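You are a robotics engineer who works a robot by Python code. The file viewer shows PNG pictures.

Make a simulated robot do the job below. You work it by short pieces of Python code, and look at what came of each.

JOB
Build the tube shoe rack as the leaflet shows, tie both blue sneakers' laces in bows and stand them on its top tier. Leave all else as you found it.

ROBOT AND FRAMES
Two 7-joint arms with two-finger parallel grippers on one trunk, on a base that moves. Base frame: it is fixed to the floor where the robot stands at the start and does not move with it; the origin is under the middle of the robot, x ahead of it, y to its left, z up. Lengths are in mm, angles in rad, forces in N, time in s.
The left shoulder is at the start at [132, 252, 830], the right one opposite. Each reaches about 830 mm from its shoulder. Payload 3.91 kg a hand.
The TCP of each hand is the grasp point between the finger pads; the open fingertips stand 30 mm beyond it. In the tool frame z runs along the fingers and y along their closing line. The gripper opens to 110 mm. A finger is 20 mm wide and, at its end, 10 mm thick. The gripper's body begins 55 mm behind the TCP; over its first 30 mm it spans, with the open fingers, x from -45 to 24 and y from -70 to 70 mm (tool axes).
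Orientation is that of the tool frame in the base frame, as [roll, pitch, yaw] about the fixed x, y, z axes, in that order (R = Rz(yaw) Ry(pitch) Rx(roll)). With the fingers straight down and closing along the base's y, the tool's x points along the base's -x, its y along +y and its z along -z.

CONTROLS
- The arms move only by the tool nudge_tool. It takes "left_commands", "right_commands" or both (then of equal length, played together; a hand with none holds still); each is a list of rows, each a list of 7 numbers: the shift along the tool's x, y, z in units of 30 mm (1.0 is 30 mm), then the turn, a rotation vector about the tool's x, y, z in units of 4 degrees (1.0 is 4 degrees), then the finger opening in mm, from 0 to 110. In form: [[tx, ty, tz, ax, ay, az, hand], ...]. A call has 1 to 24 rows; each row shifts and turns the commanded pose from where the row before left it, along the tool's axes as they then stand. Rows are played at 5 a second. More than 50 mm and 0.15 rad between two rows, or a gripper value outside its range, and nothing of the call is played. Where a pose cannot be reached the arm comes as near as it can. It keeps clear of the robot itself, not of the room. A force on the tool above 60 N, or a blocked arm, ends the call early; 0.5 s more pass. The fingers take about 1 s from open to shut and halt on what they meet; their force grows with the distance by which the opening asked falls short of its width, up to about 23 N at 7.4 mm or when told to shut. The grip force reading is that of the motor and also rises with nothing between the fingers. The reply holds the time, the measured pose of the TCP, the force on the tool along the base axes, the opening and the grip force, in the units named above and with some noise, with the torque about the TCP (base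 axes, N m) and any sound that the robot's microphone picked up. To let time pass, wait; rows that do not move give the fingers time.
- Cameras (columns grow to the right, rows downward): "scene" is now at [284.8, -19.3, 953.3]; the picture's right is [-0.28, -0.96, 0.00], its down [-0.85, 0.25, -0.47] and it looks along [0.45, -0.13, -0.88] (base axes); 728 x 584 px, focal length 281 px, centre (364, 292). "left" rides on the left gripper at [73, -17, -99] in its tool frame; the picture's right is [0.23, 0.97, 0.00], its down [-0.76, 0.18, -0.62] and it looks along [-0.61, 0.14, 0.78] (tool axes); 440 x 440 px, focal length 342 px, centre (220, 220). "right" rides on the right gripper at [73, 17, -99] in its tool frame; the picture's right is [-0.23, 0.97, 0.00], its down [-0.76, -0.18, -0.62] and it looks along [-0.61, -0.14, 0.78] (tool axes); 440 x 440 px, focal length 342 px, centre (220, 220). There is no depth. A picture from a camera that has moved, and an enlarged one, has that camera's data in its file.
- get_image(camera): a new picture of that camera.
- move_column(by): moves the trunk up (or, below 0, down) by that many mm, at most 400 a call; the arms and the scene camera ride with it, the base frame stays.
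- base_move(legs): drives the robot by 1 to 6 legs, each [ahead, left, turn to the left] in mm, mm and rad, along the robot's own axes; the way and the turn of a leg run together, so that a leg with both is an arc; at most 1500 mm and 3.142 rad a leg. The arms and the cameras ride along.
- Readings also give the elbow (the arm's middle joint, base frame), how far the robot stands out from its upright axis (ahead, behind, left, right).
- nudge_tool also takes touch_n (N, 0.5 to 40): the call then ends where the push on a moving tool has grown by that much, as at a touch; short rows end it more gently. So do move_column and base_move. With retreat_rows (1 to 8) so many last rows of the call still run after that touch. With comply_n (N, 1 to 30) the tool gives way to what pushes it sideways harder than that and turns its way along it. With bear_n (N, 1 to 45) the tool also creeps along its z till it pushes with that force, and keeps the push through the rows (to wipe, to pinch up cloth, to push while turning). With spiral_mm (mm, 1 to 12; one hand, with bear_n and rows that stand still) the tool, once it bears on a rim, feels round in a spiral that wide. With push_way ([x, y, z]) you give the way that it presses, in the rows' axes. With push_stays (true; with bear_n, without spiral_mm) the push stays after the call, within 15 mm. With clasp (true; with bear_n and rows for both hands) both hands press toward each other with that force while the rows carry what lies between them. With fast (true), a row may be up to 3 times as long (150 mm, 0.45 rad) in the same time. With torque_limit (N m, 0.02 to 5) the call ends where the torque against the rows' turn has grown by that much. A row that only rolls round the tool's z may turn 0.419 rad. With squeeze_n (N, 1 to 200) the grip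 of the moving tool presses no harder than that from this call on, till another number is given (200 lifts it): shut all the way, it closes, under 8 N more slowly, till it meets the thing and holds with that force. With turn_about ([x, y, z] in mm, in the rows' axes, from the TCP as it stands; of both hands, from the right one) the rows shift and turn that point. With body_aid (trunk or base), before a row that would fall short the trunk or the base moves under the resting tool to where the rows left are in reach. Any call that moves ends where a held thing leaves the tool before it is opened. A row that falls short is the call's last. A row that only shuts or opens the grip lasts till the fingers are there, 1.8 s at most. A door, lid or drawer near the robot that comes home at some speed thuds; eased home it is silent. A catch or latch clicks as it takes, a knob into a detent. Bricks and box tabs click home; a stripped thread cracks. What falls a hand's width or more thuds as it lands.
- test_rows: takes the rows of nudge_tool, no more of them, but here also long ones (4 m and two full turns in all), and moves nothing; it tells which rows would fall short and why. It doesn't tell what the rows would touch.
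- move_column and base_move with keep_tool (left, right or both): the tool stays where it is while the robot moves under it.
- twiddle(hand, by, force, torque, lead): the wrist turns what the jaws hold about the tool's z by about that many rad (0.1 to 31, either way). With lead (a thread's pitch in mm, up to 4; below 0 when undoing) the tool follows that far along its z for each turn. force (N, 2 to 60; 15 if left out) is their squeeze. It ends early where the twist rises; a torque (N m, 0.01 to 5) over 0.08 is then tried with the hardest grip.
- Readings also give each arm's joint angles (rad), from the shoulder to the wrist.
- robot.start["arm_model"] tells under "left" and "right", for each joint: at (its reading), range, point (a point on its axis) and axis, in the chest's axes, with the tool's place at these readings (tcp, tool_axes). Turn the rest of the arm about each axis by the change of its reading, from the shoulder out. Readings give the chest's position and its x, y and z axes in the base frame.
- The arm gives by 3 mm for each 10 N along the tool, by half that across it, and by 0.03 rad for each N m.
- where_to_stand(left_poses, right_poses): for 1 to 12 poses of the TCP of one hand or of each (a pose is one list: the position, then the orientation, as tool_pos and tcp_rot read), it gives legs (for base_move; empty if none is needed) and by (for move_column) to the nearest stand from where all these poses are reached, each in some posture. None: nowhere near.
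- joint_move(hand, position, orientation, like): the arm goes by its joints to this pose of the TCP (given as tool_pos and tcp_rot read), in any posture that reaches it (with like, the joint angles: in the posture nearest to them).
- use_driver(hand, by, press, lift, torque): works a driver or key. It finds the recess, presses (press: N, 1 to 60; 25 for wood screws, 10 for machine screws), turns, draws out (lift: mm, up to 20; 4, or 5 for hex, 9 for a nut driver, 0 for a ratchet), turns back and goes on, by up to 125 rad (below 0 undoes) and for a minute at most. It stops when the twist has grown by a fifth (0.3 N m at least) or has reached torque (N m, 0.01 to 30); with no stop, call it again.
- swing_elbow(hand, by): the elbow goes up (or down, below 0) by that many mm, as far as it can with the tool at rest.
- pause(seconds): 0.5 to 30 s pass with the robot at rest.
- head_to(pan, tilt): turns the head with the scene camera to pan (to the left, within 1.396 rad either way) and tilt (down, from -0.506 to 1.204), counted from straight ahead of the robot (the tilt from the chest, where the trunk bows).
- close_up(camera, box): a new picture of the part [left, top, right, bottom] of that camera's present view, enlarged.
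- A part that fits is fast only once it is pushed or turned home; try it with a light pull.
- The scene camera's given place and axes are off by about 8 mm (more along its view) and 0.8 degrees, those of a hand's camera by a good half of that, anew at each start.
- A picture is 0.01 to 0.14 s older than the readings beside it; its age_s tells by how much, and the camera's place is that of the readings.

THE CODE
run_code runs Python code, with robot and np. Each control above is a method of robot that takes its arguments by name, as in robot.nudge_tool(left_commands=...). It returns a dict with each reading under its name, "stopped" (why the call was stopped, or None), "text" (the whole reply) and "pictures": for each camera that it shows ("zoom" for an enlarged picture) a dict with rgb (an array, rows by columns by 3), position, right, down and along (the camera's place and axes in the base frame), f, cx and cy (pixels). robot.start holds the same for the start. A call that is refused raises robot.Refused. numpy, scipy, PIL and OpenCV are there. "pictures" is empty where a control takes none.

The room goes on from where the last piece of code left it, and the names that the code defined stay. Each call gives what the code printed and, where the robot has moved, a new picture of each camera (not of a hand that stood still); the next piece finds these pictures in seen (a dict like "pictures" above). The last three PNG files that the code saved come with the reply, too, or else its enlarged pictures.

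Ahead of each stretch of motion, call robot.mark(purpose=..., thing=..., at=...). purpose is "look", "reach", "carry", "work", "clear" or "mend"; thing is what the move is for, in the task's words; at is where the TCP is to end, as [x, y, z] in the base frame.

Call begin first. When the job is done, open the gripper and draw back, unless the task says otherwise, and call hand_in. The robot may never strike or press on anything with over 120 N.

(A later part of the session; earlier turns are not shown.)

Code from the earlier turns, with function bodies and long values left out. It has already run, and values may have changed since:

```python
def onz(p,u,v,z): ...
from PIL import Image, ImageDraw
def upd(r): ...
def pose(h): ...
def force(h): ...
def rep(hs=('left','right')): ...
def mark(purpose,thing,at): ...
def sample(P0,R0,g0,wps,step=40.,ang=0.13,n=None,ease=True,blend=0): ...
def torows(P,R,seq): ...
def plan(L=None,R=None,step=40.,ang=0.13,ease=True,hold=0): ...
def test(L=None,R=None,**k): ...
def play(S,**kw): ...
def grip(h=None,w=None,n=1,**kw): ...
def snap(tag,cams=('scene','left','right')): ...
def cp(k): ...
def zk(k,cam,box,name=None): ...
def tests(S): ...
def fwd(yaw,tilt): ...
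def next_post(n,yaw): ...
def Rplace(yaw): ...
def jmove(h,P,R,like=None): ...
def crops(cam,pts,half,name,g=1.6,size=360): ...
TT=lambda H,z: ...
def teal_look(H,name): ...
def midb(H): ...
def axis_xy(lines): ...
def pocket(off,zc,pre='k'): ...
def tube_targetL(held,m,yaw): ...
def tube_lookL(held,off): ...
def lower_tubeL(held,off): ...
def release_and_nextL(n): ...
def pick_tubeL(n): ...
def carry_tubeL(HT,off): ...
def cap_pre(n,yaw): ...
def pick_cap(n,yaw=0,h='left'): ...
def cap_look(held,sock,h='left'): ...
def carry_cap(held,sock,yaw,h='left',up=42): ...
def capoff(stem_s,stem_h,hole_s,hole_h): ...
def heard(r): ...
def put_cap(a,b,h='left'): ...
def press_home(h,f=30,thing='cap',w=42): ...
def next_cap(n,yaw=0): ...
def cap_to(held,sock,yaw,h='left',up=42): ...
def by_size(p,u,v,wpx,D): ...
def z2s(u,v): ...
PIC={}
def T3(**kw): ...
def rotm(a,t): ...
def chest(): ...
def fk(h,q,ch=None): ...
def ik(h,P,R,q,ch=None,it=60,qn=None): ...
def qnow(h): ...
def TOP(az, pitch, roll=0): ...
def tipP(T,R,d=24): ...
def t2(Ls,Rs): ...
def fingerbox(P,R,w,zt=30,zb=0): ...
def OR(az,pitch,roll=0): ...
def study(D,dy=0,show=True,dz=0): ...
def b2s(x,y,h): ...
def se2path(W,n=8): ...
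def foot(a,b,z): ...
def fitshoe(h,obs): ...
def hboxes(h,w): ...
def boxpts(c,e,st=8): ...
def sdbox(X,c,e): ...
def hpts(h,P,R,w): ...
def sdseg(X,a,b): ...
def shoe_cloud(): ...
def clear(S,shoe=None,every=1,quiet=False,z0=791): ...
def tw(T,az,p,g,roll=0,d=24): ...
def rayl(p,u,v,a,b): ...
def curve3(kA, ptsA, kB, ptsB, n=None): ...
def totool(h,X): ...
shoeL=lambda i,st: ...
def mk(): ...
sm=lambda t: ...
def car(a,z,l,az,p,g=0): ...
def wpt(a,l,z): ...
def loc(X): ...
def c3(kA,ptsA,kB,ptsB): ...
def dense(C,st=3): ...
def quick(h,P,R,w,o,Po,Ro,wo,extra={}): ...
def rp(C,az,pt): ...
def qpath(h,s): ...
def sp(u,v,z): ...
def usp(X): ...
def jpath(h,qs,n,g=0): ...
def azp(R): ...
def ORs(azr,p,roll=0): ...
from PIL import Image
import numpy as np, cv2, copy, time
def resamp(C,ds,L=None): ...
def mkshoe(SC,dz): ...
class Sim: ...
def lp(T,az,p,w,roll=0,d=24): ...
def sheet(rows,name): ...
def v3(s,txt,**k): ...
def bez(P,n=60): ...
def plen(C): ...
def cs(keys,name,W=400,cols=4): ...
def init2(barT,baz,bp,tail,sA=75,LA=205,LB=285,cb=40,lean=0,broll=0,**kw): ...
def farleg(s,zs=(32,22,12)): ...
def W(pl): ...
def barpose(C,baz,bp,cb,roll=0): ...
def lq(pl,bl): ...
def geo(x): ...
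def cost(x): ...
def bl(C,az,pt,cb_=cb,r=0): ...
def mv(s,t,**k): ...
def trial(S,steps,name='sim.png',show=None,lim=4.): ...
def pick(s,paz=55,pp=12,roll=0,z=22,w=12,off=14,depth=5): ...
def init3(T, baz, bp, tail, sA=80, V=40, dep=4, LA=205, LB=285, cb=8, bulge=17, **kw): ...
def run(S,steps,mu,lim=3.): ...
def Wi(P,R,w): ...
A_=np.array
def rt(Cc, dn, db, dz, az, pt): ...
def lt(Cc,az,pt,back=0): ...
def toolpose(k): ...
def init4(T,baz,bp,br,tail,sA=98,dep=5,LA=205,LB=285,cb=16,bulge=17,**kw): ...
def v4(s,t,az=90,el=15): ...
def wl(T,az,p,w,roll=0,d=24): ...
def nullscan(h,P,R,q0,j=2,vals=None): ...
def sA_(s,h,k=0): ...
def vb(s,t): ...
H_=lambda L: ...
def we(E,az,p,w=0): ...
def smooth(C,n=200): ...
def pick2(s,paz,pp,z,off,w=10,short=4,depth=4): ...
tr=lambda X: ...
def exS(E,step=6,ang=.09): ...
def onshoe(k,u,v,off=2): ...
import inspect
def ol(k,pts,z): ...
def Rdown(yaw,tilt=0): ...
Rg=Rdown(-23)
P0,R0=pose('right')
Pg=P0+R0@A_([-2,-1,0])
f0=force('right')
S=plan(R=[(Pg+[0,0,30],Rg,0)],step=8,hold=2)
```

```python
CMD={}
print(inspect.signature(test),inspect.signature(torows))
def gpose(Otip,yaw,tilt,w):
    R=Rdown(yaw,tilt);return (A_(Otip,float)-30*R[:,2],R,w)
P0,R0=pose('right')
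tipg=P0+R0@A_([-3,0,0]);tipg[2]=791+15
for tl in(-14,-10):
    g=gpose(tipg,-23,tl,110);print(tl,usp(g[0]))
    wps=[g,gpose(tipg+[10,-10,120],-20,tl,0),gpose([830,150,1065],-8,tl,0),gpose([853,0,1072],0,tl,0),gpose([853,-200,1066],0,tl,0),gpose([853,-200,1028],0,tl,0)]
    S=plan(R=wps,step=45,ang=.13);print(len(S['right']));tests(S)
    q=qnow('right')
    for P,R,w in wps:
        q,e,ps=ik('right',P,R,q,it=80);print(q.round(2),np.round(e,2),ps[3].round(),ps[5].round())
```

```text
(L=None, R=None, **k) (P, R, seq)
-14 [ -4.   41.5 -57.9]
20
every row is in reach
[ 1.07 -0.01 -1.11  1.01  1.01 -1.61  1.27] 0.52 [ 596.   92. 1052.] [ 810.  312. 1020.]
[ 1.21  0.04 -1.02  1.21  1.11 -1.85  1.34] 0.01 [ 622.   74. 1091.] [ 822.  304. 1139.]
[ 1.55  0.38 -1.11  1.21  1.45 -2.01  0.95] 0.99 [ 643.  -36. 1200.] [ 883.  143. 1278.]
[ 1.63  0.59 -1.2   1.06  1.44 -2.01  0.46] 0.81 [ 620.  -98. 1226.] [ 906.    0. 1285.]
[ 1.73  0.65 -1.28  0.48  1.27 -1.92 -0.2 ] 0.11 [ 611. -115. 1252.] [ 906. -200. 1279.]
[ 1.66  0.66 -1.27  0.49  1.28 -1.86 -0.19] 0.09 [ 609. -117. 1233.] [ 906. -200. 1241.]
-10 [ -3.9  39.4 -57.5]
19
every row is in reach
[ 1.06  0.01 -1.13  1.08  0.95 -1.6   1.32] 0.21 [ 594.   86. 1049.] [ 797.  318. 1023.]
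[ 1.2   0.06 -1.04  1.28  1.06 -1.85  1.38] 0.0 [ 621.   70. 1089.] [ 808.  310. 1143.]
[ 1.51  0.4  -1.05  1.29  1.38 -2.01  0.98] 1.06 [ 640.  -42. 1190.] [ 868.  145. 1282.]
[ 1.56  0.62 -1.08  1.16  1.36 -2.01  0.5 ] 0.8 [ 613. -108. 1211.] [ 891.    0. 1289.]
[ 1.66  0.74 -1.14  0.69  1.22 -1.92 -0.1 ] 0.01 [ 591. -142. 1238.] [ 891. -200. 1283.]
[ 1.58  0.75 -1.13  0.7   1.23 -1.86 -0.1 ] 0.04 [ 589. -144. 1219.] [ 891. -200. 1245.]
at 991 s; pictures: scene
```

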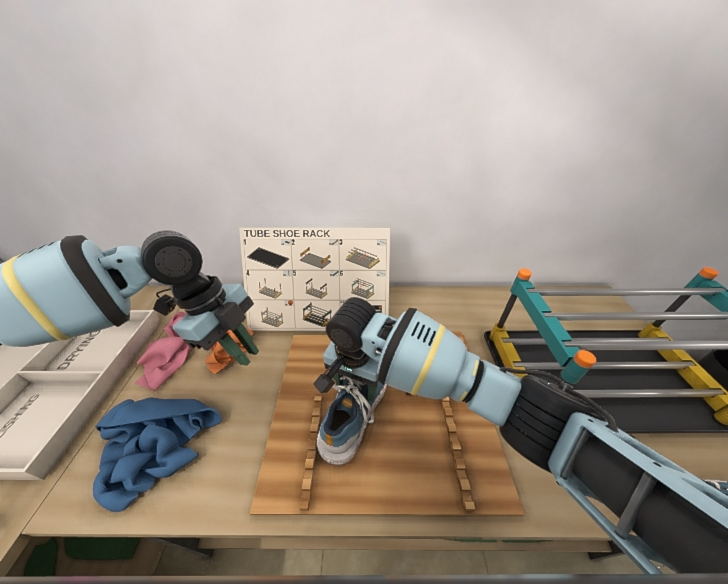

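```python
mark('mend','left blue sneaker',gpose(tipg,-23,-14,110)[0])
g=gpose(tipg,-23,-14,110)
ga=gpose(tipg+[0,0,14],-23,-14,110)
s1=[(P0,R0,90),(P0,R0,110)]+sample(P0,R0,110,[ga],step=10,ang=.07)
r=play({'right':s1});rep()
r=play(plan(R=[g],step=5,hold=1),touch_n=4);rep()
snap('u6',('scene','right','left'))
zk('u6lz','left',[150,100,350,260],'u6lz.png')
```

```text
left P [ 749.06  535.16 1018.9 ] z [-0.116, -0.288, -0.95] y [0.929, -0.37, -0.001] F [ 0.81 -0.15  0.3 ] T [-0.03, -0.03, 0.02] w 14.6 gf 0.0 q [1.54, 0.9, -1.45, 1.79, 1.72, -1.41, -1.08]
right P [767.88 329.58 849.2 ] z [-0.221, 0.093, -0.971] y [0.389, 0.921, -0.001] F [-0.07 -0.63  1.  ] T [0.01, 0.02, 0.02] w 109.8 gf 0.0 q [1.08, 0.01, -1.09, 1.06, 1.0, -1.65, 1.29]
t 992.9 stopped None []
left P [ 749.01  535.07 1018.8 ] z [-0.116, -0.288, -0.95] y [0.929, -0.37, -0.001] F [-0.21 -0.45  0.  ] T [0.0, -0.01, 0.03] w 14.6 gf 0.2 q [1.54, 0.9, -1.45, 1.79, 1.72, -1.41, -1.08]
right P [768.54 328.4  834.7 ] z [-0.219, 0.094, -0.971] y [0.391, 0.921, 0.001] F [0.35 0.28 0.8 ] T [0.0, 0.0, -0.02] w 109.8 gf 0.1 q [1.06, 0.0, -1.1, 1.02, 0.99, -1.62, 1.27]
t 994.0 stopped None []
at 994 s; pictures: scene, right, u6lz.png
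```

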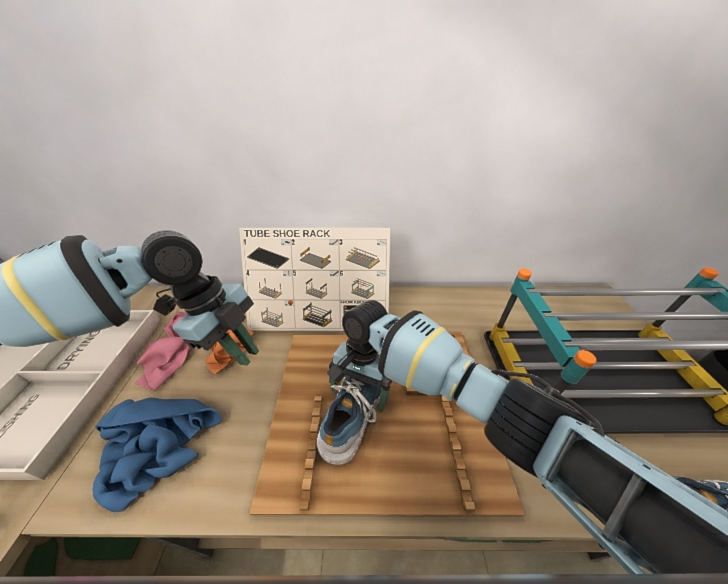

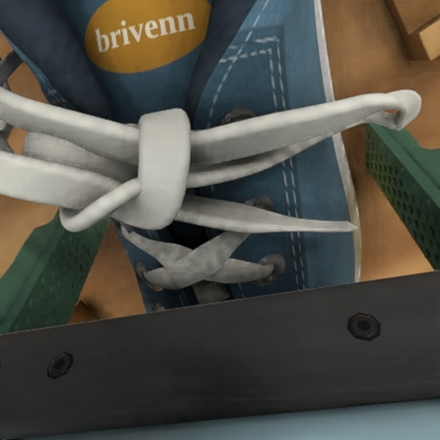

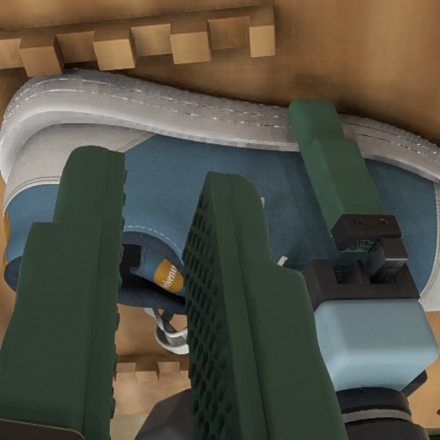

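```python
r=grip('right',0);rep()
mark('carry','left blue sneaker',gpose([853,-200,1028],0,-14,0)[0])
S=plan(R=[gpose(tipg+[0,0,25],-23,-14,0)],step=8,hold=3)
r=play(S);rep()
snap('u7',('scene','right','left'))
zk('u7lz','left',[110,60,400,260],'u7lz.png')
```

```text
left P [ 749.01  535.07 1018.8 ] z [-0.116, -0.288, -0.95] y [0.929, -0.37, -0.001] F [-0.34 -0.5   0.4 ] T [0.02, -0.03, -0.01] w 14.6 gf 0.1 q [1.54, 0.9, -1.45, 1.79, 1.72, -1.41, -1.08]
right P [768.49 328.53 834.7 ] z [-0.218, 0.092, -0.972] y [0.389, 0.921, -0.001] F [0.35 0.28 0.  ] T [-0.07, 0.06, 0.05] w 95.7 gf 23.4 q [1.06, 0.0, -1.1, 1.02, 0.99, -1.62, 1.27]
t 995.0 stopped None []
left P [ 749.15  535.11 1018.8 ] z [-0.116, -0.288, -0.95] y [0.929, -0.37, -0.001] F [0.29 0.64 0.5 ] T [0.0, -0.01, -0.03] w 14.6 gf 0.1 q [1.54, 0.9, -1.45, 1.79, 1.72, -1.41, -1.08]
right P [768.13 330.13 859.1 ] z [-0.218, 0.094, -0.971] y [0.389, 0.921, 0.002] F [ 0.41 -0.08 -4.7 ] T [-0.06, -0.1, -0.04] w 95.7 gf 22.7 q [1.08, 0.01, -1.08, 1.09, 1.0, -1.67, 1.3]
t 996.8 stopped None []
at 997 s; pictures: scene, right, u7lz.png
```

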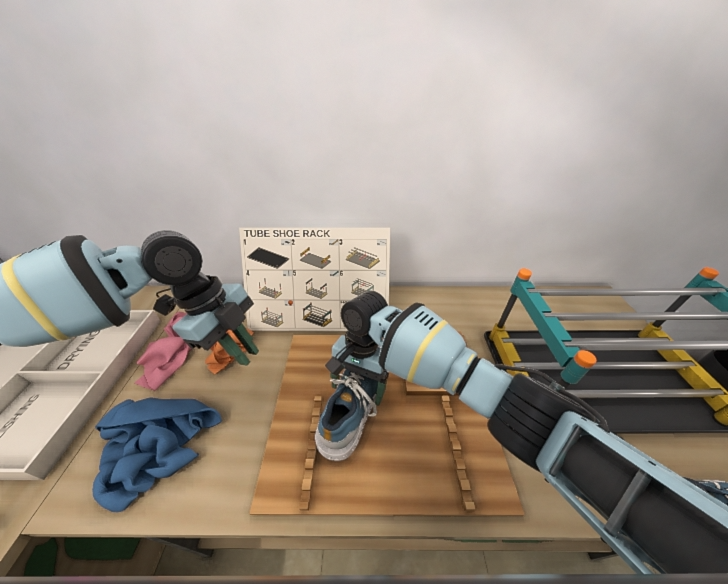

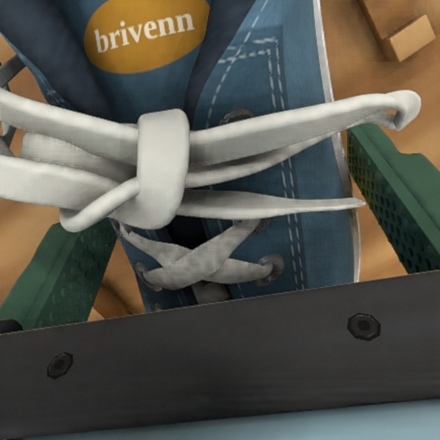

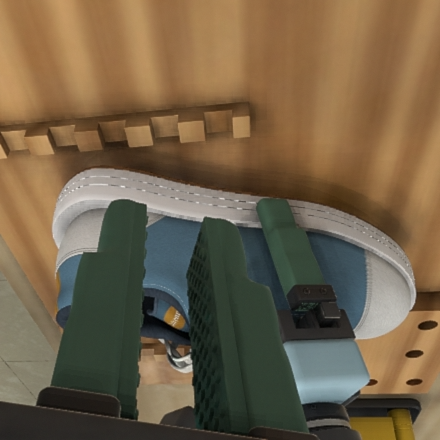

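```python
wps=[gpose(tipg+[12,-25,125],-20,-14,0),gpose([822,160,1058],-9,-14,0),gpose([852,20,1074],-1,-14,0),gpose([855,-130,1074],0,-14,0),gpose([855,-198,1056],0,-14,0)]
P0,R0=CMD['right'][:2]
sr=sample(P0,R0,0,wps,step=30,ang=.1,blend=2);print(len(sr))
print([ (P+30*R[:,2]).round().tolist() for P,R,w in sr])
S={'right':sr};tests(S);clear(S,shoe=lambda i,st:(None,None))
```

```text
24
[[763.0, 329.0, 846.0], [767.0, 322.0, 874.0], [770.0, 315.0, 902.0], [773.0, 308.0, 930.0], [780.0, 287.0, 949.0], [787.0, 265.0, 967.0], [794.0, 244.0, 986.0], [801.0, 222.0, 1004.0], [808.0, 201.0, 1023.0], [816.0, 180.0, 1041.0], [823.0, 158.0, 1058.0], [829.0, 129.0, 1062.0], [835.0, 101.0, 1065.0], [841.0, 73.0, 1068.0], [847.0, 44.0, 1071.0], [852.0, 16.0, 1074.0], [853.0, -13.0, 1074.0], [853.0, -42.0, 1074.0], [854.0, -71.0, 1074.0], [854.0, -100.0, 1074.0], [855.0, -129.0, 1074.0], [855.0, -157.0, 1067.0], [855.0, -185.0, 1059.0], [855.0, -198.0, 1056.0]]
every row is in reach
arms 193.6@2  | fingers 183.5@1 rfina/tipa | hand-arm 137.6@0 lbody | hands 122.6@0 ltipa/cam | r_armz 210.5@0  | r_bench 131.8@0 body | r_jmarg 0.0@7  | r_tipbench 53.0@0 tipb | rack 23.6@23 rtipb
at 997 s; pictures: scene
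```

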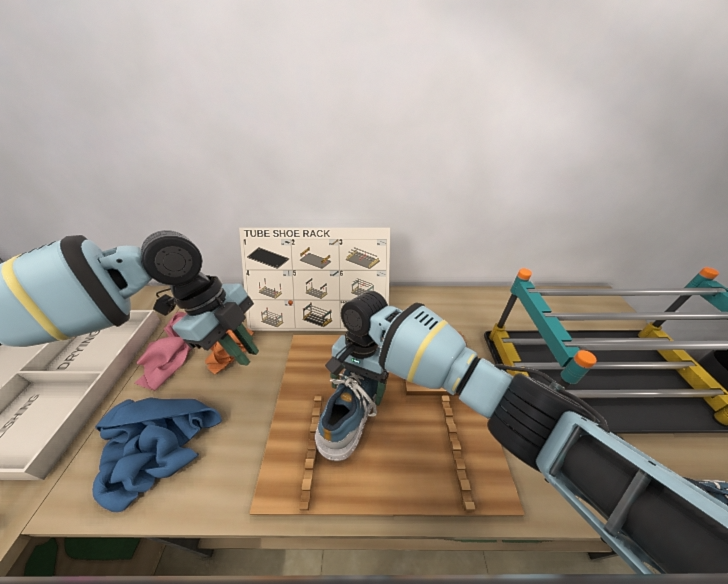

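```python
r=play(S);rep()
snap('u8',('scene','right'))
zk('u8z','scene',[480,220,728,440],'u8z.png')
```

```text
left P [ 749.2   534.98 1018.8 ] z [-0.116, -0.288, -0.95] y [0.929, -0.37, -0.001] F [-0.22 -0.23 -0.3 ] T [0.0, 0.01, 0.02] w 14.6 gf 0.1 q [1.54, 0.9, -1.45, 1.79, 1.72, -1.41, -1.09]
right P [ 863.14 -200.85 1082.5 ] z [-0.241, -0.0, -0.971] y [0.001, 1.0, -0.001] F [ 0.57  0.29 -4.  ] T [-0.01, -0.07, -0.01] w 95.7 gf 22.7 q [1.77, 0.62, -1.52, 0.4, 1.46, -1.85, -0.23]
t 1002.0 stopped None []
at 1002 s; pictures: scene, right, u8z.png
```

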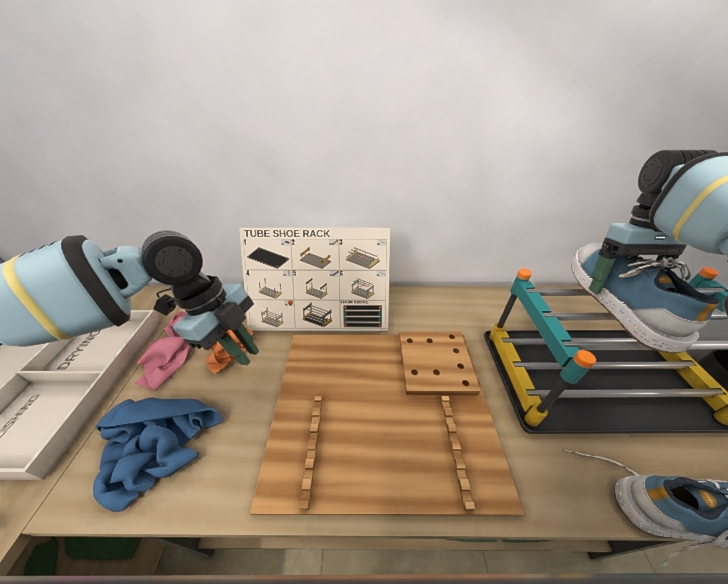

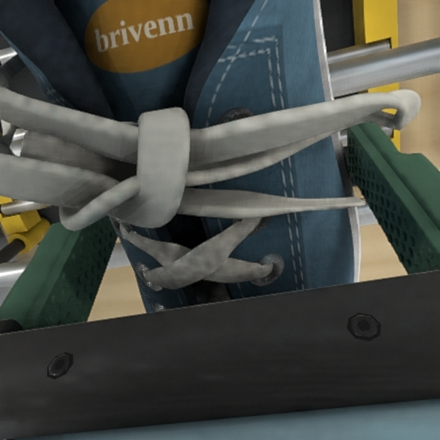

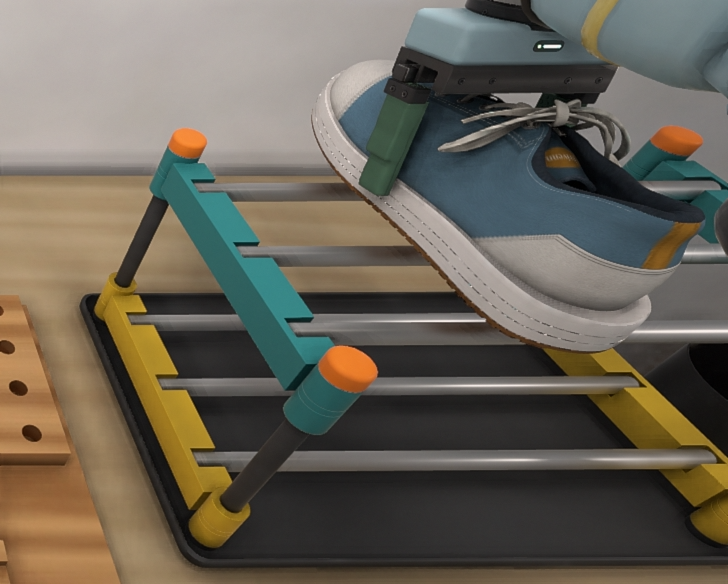

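```python
for p in((260,186),(300,253),(380,325)): print(onz(cp('u8z'),*p,1011).round())
print('heel',onz(cp('u8z'),612,348,1039).round(),'toe',onz(cp('u8z'),312,115,1055).round())
S=plan(R=[gpose([855,-198,1039],0,-14,0)],step=9);r=play(S);rep()
S=plan(R=[gpose([855,-198,1024],0,-14,0)],step=2.5,ease=False);r=play(S,touch_n=3);rep()
r=upd(robot.pause(seconds=0.5));rep()
zk('u9z','scene',[520,220,728,400],'u9z.png')
```

```text
[ 913. -111. 1011.]
[ 834. -102. 1011.]
[ 764. -121. 1011.]
heel [ 723. -228. 1039.] toe [ 955. -157. 1055.]
left P [ 749.29  534.94 1018.6 ] z [-0.117, -0.288, -0.95] y [0.929, -0.371, -0.002] F [ 0.69 -0.43 -0.7 ] T [0.01, -0.0, 0.01] w 14.6 gf 0.0 q [1.54, 0.9, -1.45, 1.79, 1.72, -1.41, -1.09]
right P [ 863.91 -201.1  1067.5 ] z [-0.243, 0.0, -0.97] y [0.003, 1.0, -0.001] F [-0.04 -0.09 -4.3 ] T [0.02, -0.04, 0.0] w 95.7 gf 23.2 q [1.74, 0.63, -1.51, 0.41, 1.46, -1.82, -0.22]
t 1002.9 stopped None []
STOPPED: stopped in row 5 (right hand): the force on the tool changed by as much as was asked; the commanded pose now lies on the row's line, as far along as the tool got
left P [ 749.11  534.8  1018.5 ] z [-0.117, -0.288, -0.95] y [0.929, -0.371, -0.002] F [-1.14 -0.8   0.5 ] T [0.01, 0.0, 0.01] w 14.6 gf 0.1 q [1.54, 0.89, -1.45, 1.79, 1.72, -1.41, -1.09]
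right P [ 862.98 -200.01 1059.7 ] z [-0.243, 0.001, -0.97] y [0.003, 1.0, 0.001] F [ 0.14 -0.17 -1.8 ] T [0.04, -0.06, 0.01] w 95.7 gf 23.1 q [1.72, 0.63, -1.5, 0.43, 1.46, -1.81, -0.21]
t 1004.5 stopped stopped in row 5 (right hand): the force on the tool changed by as much as was asked; the commanded pose now lies on the row's line, as far along as the tool got []
left P [ 749.15  534.89 1018.8 ] z [-0.116, -0.288, -0.95] y [0.929, -0.37, -0.001] F [ 0.9  -0.19  0.2 ] T [0.04, 0.01, 0.0] w 14.6 gf 0.0 q [1.54, 0.9, -1.45, 1.79, 1.72, -1.41, -1.09]
right P [ 862.98 -200.01 1059.8 ] z [-0.243, 0.0, -0.97] y [0.003, 1.0, -0.001] F [ 0.17  0.14 -3.4 ] T [0.06, -0.04, 0.02] w 95.7 gf 22.6 q [1.72, 0.63, -1.5, 0.43, 1.46, -1.81, -0.21]
t 1005.0 stopped None []
at 1005 s; pictures: scene, right, u9z.png
```

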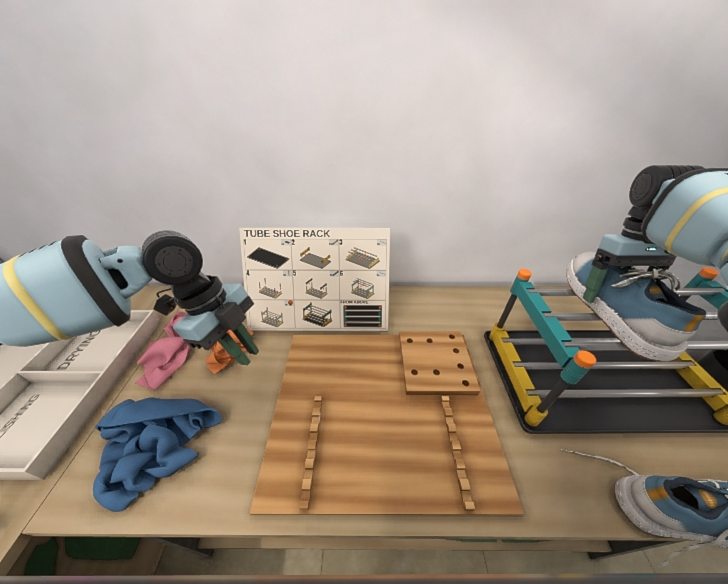

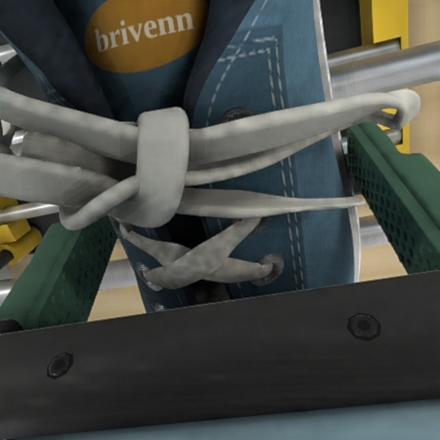

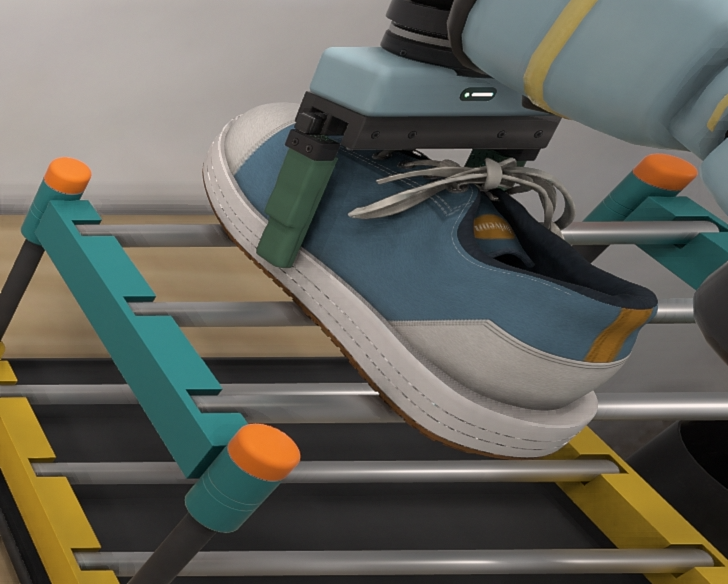

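```python
CMD={}
zk('v0z','scene',[550,420,728,584],'v0z.png')
P0,R0=pose('right');tip0=P0+30*R0[:,2];print(tip0)
up1=gpose(tip0+[8,0,45],0,-10,110);up2=gpose(tip0+[10,0,125],0,8,110)
w3=gpose([740,-230,1165],-25,10,110);w4=gpose([590,-290,1080],-70,-5,110);w5=gpose([559,-298,930],-90,-14,110);w6=gpose([559,-298,800],-90,-14,110)
S=plan(R=[up1,up2,w3,w4,w5,w6],step=40);print(len(S['right']));tests(S);clear(S,shoe=lambda i,st:(None,None))
q=qnow('right')
for P,R,w in [up1,up2,w3,w4,w5,w6]:
    q,e,ps=ik('right',P,R,q,it=80);print(q.round(2),np.round(e,2),ps[3].round(),ps[5].round())
print(list(PIC.keys()))
```

```text
[ 855.7 -200.  1030.7]
22
every row is in reach
arms 613.7@0  | fingers 660.0@1 rtipa/tipa | hand-arm 603.2@0 ldark | hands 635.7@1 rfina/body | r_armz 164.5@21  | r_bench 85.4@21 body | r_jmarg 18.1@0  | r_tipbench 6.6@21 tipb | rack 19.5@0 rtipa
[ 1.8   0.69 -1.48  0.55  1.46 -1.84 -0.15] 0.35 [ 603. -126. 1266.] [ 902. -200. 1292.]
[ 1.89  0.96 -1.39  1.05  1.48 -1.73  0.08] 0.1 [ 539. -194. 1285.] [ 835. -200. 1374.]
[ 1.9   1.37 -1.35  1.62  1.51 -1.8   0.66] 0.12 [ 421. -257. 1271.] [ 705. -214. 1382.]
[ 1.78  1.76 -1.45  1.73  1.67 -1.75  1.21] 0.28 [ 294. -269. 1253.] [ 596. -308. 1299.]
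[ 1.65  1.8  -1.82  1.62  1.83 -1.28  1.3 ] 0.07 [ 281. -268. 1247.] [ 559. -351. 1143.]
[ 1.54  1.56 -2.17  1.39  2.06 -0.87  1.11] 0.09 [ 352. -270. 1228.] [ 559. -351. 1013.]
['as', 'al', 'ar', 'as1', 'as2', 'as3', 's0', 'l2', 'bs', 'bl', 'br', 'bl1', 'bs1', 'br1', 'cs', 'cl', 'cr', 'h0s', 'h0l', 'h0r', 'h1s', 'h1l', 'h1r', 'h1lz', 'h1rz', 'h1sz', 'w0s', 'w0l', 'w0r', 'w0sz', 'k0s', 'k0l', 'k0r', 'k0z', 'k1s', 'k1l', 'k1r', 'k1z', 'k1lz', 'k1z2', 'k1z3', 'k2s', 'k2l', 'k2r', 'k2lz', 'k2lz2', 'k2z', 'k2z4', 'k2rz', 'k3s', 'k3l', 'k3r', 'k3z', 'k3z2', 'k3rz', 'k4s', 'k4l', 'k4r', 'k5s', 'k5l', 'k5r', 'k6s', 'k6l', 'k6r', 'k6z', 'k7s', 'k7l', 'k7r', 'k7rz', 'k7z', 'k8s', 'k8l', 'k8r', 'k8rz', 'k8z', 'k9s', 'k9l', 'k9r', 'k9z', 'k9z2', 'm0s', 'm0l', 'm0r', 'm0z', 'm1s', 'm1l', 'm1r', 'm1z', 'm1lz', 'm2s', 'm2l', 'm2r', 'm2z', 'm3s', 'm3l', 'm3r', 'm4s', 'm4l', 'm4r', 'm4z', 'm4pz', 'm5s', 'm5l', 'm5r', 'm5z', 'm6s', 'm6l', 'm6r', 'm6z', 'm7s', 'm7l', 'm7r', 'm7z', 'm8s', 'm8l', 'm8r', 'm8z', 'n0s', 'n0l', 'n0r', 'n0z', 'n1s', 'n1l', 'n1r', 'n1z', 'n2s', 'n2l', 'n2r', 'n2lz', 'n3l', 'n3lz', 'n4l', 'n4s', 'n4lz', 'n5l', 'n5s', 'n5lz', 'n5z', 'p0s', 'p0l', 'p0r', 'p0z', 'p0z2', 'p1s', 'p1l', 'p1r', 'p1z', 'p2s', 'p2l', 'p2r', 'p2z', 'p3s', 'p3l', 'p3r', 'p3z', 'p4s', 'p4l', 'p4r', 'p4z', 'p5l', 'p5r', 'p6s', 'p6l', 'p6r', 'p7s', 'p7l', 'p7r', 'p7z', 'p8s', 'p8l', 'p8r', 'p8z', 'p9s', 'p9l', 'p9r', 'p9z', 'q0s', 'q0l', 'q0r', 'q0z', 'q1s', 'q1l', 'q1r', 'q1z', 'q2s', 'q2l', 'q2r', 'q2z', 'q3s', 'q3l', 'q3r', 'q3z', 'q4s', 'q4l', 'q4r', 'q4z', 'q4z2', 'q4lz', 'q4rz', 'r0s', 'r0l', 'r0r', 'r1s', 'r1l', 'r1r', 'r2b', 'r3s', 'r3l', 'r3r', 'r3z', 'r3lz', 'r3rz', 'r4s', 'r4l', 'r4r', 'r4z', 'r4lz', 'r5s', 'r5l', 'r5r', 'r5z', 'r6r', 'r6rz', 'r7s', 'r7l', 'r7r', 'r7z', 'r7rz', 'r7lz',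 'r8s', 'r8l', 'r8r', 'r8z', 'r8rz', 'r8lz', 'r9s', 'r9l', 'r9r', 'r9z', 'r9lz', 's1s', 's1l', 's1r', 's1z', 's1lz', 's1rz', 's1r2', 's2s', 's2l', 's2r', 's2z', 's2lz', 's2rz', 's3s', 's3l', 's3r', 's3z', 's3lz', 's3rz', 's4s', 's4l', 's4r', 's4z', 's4lz', 's4rz', 's5s', 's5l', 's5r', 's5z', 's5lz', 's6s', 's6l', 's6r', 's6z', 's6lz', 's6rz', 's7s', 's7l', 's7r', 's7z', 's7lz', 's7rz', 's8s', 's8l', 's8r', 's8z', 's8rz', 's9s', 's9l', 's9r', 's9z', 's9rz', 's9lz', 's9r2', 't0s', 't0l', 't0r', 't0z', 't0rz', 't1s', 't1l', 't1r', 't1z', 't1z2', 't1rz', 't1lz', 't2s', 't2l', 't2r', 't2z', 't3z', 't4s', 't4l', 't4r', 't4z', 't4lz', 'u0s', 'u0l', 'u0r', 'u0z', 'u0lz', 'u0rz', 'lf', 'u1z', 'u1lz', 'u1rz', 'u2s', 'u2l', 'u2r', 'u2z', 'u3s', 'u3l', 'u3r', 'u3rz', 'u4s', 'u4r', 'u5s', 'u5r', 'u5l', 'u5z', 'u5lz', 'u5rz', 'u6s', 'u6r', 'u6l', 'u6lz', 'u7s', 'u7r', 'u7l', 'u7lz', 'u8s', 'u8r', 'u8z', 'u9z', 'v0z']
at 1005 s; pictures: scene, v0z.png
```

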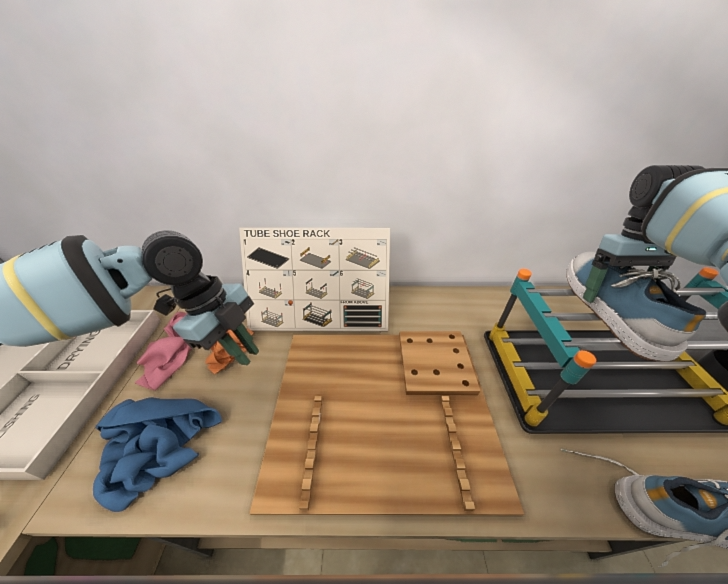

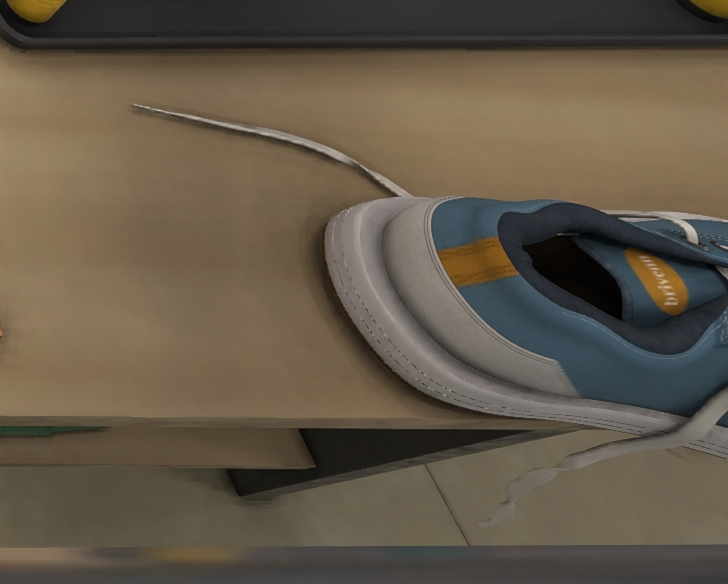

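```python
d=gpose(tip0+[0,0,-1.5],0,-14,0)
mark('clear','left blue sneaker',up2[0])
s1=[d,(d[0],d[1],100),(d[0],d[1],110),(d[0],d[1],110)]
s2=sample(d[0],d[1],110,[up1,up2],step=16,ang=.08,blend=2)
r=play({'right':s1+s2});rep()
snap('v1',('scene','right'))
zk('v1z','scene',[520,220,728,400],'v1z.png')
```

```text
left P [ 749.01  535.29 1018.7 ] z [-0.116, -0.288, -0.95] y [0.929, -0.37, -0.001] F [0.21 0.45 0.  ] T [0.0, -0.02, -0.01] w 14.6 gf 0.1 q [1.54, 0.9, -1.45, 1.79, 1.72, -1.41, -1.08]
right P [ 860.28 -201.08 1186.7 ] z [0.138, 0.003, -0.99] y [-0.004, 1.0, 0.003] F [ 0.08  0.41 -0.5 ] T [0.03, 0.03, -0.02] w 109.4 gf 0.0 q [1.89, 0.96, -1.38, 1.04, 1.48, -1.74, 0.07]
t 1008.2 stopped None []
at 1008 s; pictures: scene, right, v1z.png
```

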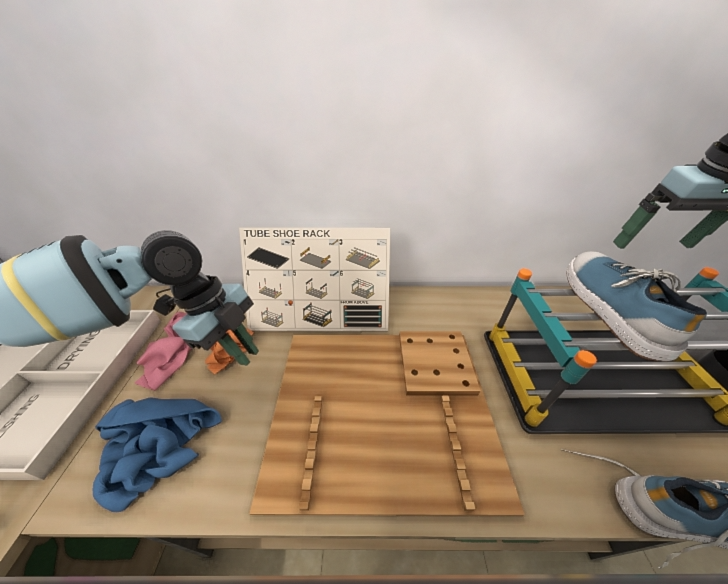

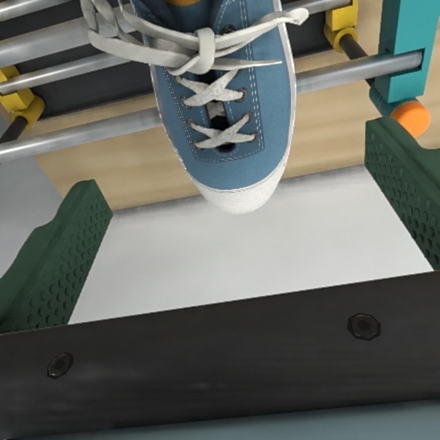

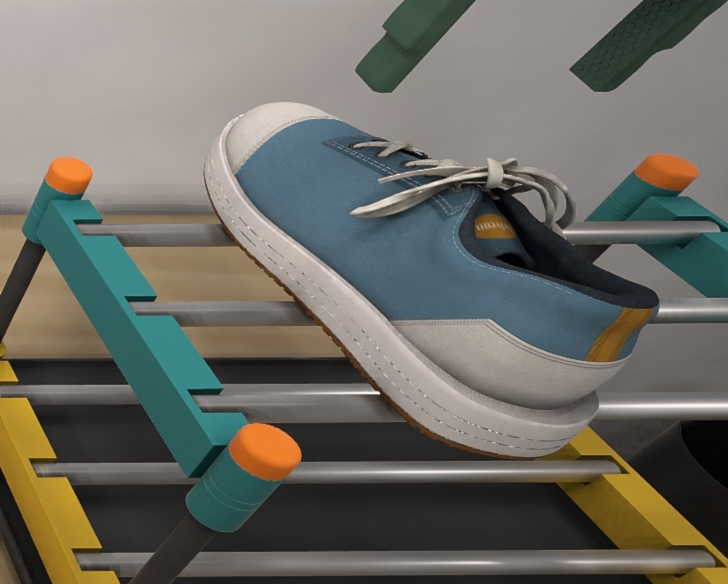

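```python
def csheet(keys,box,name,cols=4,sz=(400,340)):
    ims=[]
    for k in keys:
        im=Image.fromarray(PIC[k]['rgb'])
        if box and k[-1]=='s': im=im.crop(box)
        im=im.resize(sz,Image.LANCZOS);ImageDraw.Draw(im).text((5,5),k,fill=(255,0,0));ims.append(im)
    rws=(len(ims)+cols-1)//cols;o=Image.new('RGB',(sz[0]*cols,sz[1]*rws))
    for i,im in enumerate(ims): o.paste(im,(sz[0]*(i%cols),sz[1]*(i//cols)))
    o.save(name)
csheet(['k%ds'%i for i in range(10)]+['m0s','m1s'],(180,220,580,560),'c1.png')
csheet(['m%ds'%i for i in range(2,9)]+['n0s','n1s','n2s','n4s','n5s'],(180,220,580,560),'c2.png')
csheet(['p%ds'%i for i in (0,1,2,3,4,6,7,8,9)]+['q0s','q1s','q2s'],(180,220,580,560),'c3.png')
def desc(k):
    P,R=toolpose(k);T=P+24*R[:,2];z=R[:,2]
    az=np.degrees(np.arctan2(z[1],z[0]));p=np.degrees(np.arcsin(-z[2]));R0=OR(az,p,0);ro=np.degrees(np.arctan2(R0[:,1]@R[:,0],R0[:,0]@R[:,0]))
    return '%s T%s az%.0f p%.0f r%.0f'%(k,T.round().astype(int).tolist(),az,p,ro)
for t in ['k%d'%i for i in range(10)]+['m%d'%i for i in range(9)]+['n%d'%i for i in range(6)]+['p%d'%i for i in range(10)]+['q%d'%i for i in range(5)]:
    print(' | '.join(desc(t+h) for h in 'lr' if t+h in PIC), np.round(cp(t+'s')['position']) if t+'s' in PIC else '')
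```

```text
k0l T[347, 369, 1034] az-93 p81 r-4 | k0r T[356, 165, 1032] az92 p81 r3 [ 132.  262. 1432.]
k1l T[636, 319, 891] az-123 p79 r-32 | k1r T[620, -40, 1015] az32 p77 r32 [ 412.  315. 1432.]
k2l T[652, 318, 861] az-126 p78 r-36 | k2r T[607, -126, 852] az36 p77 r36 [ 413.  315. 1432.]
k3l T[650, 177, 1068] az-127 p78 r-36 | k3r T[562, -191, 856] az35 p77 r36 [ 413.  315. 1431.]
k4l T[650, 177, 1067] az-129 p78 r-39 | k4r T[554, -189, 926] az36 p77 r36 [ 413.  315. 1431.]
k5l T[650, 177, 1067] az-129 p78 r-39 | k5r T[563, -185, 847] az34 p77 r34 [ 413.  315. 1431.]
k6l T[650, 177, 1067] az-129 p78 r-39 | k6r T[642, 185, 879] az30 p28 r-0 [ 412.  315. 1432.]
k7l T[650, 177, 1067] az-129 p78 r-39 | k7r T[722, 242, 925] az30 p9 r0 [ 414.  315. 1431.]
k8l T[650, 177, 1067] az-129 p78 r-39 | k8r T[722, 242, 925] az30 p9 r0 [ 414.  315. 1431.]
k9l T[416, 318, 873] az-132 p77 r-41 | k9r T[355, 365, 875] az56 p26 r-0 [ 172.  314. 1431.]
m0l T[677, 316, 871] az-134 p77 r-44 | m0r T[616, 362, 876] az55 p26 r-0 [ 433.  312. 1431.]
m1l T[655, 154, 1085] az-130 p78 r-39 | m1r T[718, 210, 947] az33 p9 r-0 [ 433.  313. 1431.]
m2l T[675, 319, 864] az-129 p78 r-39 | m2r T[614, 366, 870] az56 p26 r-0 [ 433.  313. 1431.]
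m3l T[691, 159, 1106] az-127 p78 r-36 | m3r T[738, 149, 1007] az18 p5 r0 [ 433.  313. 1431.]
m4l T[687, 236, 1005] az-127 p78 r-36 | m4r T[735, 225, 907] az18 p5 r0 [ 433.  313. 1431.]
m5l T[675, 239, 1104] az-127 p78 r-36 | m5r T[787, 254, 978] az60 p5 r-0 [ 433.  313. 1431.]
m6l T[646, 285, 1029] az-127 p78 r-36 | m6r T[754, 297, 903] az54 p9 r-0 [ 433.  313. 1431.]
m7l T[676, 335, 864] az-127 p78 r-36 | m7r T[614, 381, 868] az56 p26 r-0 [ 433.  313. 1431.]
m8l T[674, 336, 864] az-127 p78 r-36 | m8r T[613, 384, 870] az56 p26 r-0 [ 433.  313. 1431.]
n0l T[686, 347, 905] az-124 p78 r-34 | n0r T[607, 385, 859] az56 p26 r-0 [ 432.  313. 1432.]
n1l T[615, 493, 938] az87 p90 r177 | n1r T[841, 402, 1046] az92 p70 r-1 [ 432.  313. 1432.]
n2l T[753, 246, 827] az112 p87 r-176 | n2r T[840, 400, 1032] az92 p70 r-1 [ 432.  313. 1432.]
n3l T[759, 245, 796] az104 p87 r176 
n4l T[689, 216, 796] az103 p87 r175 [ 432.  313. 1432.]
n5l T[635, 179, 797] az102 p87 r174 [ 432.  313. 1432.]
p0l T[626, 408, 1068] az-95 p48 r-0 | p0r T[803, 378, 1033] az65 p10 r-0 [ 433.  313. 1431.]
p1l T[791, 312, 1028] az-102 p74 r0 | p1r T[755, 377, 1000] az65 p10 r-0 [ 432.  313. 1432.]
p2l T[783, 315, 977] az-102 p78 r0 | p2r T[755, 377, 1000] az65 p10 r-0 [ 432.  313. 1432.]
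p3l T[689, 397, 1000] az-42 p18 r0 | p3r T[755, 377, 1001] az65 p10 r-0 [ 432.  313. 1432.]
p4l T[752, 351, 955] az-42 p16 r20 | p4r T[755, 377, 1000] az65 p10 r-0 [ 432.  313. 1431.]
p5l T[771, 332, 948] az-42 p16 r20 | p5r T[755, 377, 1000] az65 p10 r-0 
p6l T[771, 332, 948] az-42 p16 r20 | p6r T[755, 377, 1000] az65 p10 r-0 [ 432.  313. 1431.]
p7l T[713, 380, 954] az-60 p20 r6 | p7r T[721, 346, 979] az67 p20 r1 [ 433.  313. 1431.]
p8l T[728, 349, 920] az-76 p26 r0 | p8r T[721, 320, 945] az64 p62 r-0 [ 432.  313. 1432.]
p9l T[759, 394, 934] az-84 p28 r0 | p9r T[696, 277, 961] az62 p48 r-0 [ 432.  313. 1432.]
q0l T[818, 500, 892] az-88 p34 r-0 | q0r T[668, 220, 895] az60 p32 r-0 [ 432.  313. 1431.]
q1l T[838, 539, 889] az-88 p34 r-0 | q1r T[656, 204, 891] az60 p32 r0 [ 433.  313. 1431.]
q2l T[844, 546, 888] az-88 p34 r-0 | q2r T[657, 200, 892] az60 p32 r0 [ 433.  313. 1431.]
q3l T[592, 266, 825] az-54 p76 r1 | q3r T[764, 224, 936] az65 p58 r-1 [ 433.  313. 1431.]
q4l T[773, 479, 991] az-78 p66 r1 | q4r T[764, 224, 936] az65 p58 r-1 [ 432.  313. 1431.]
at 1008 s; pictures: c1.png, c2.png, c3.png
```

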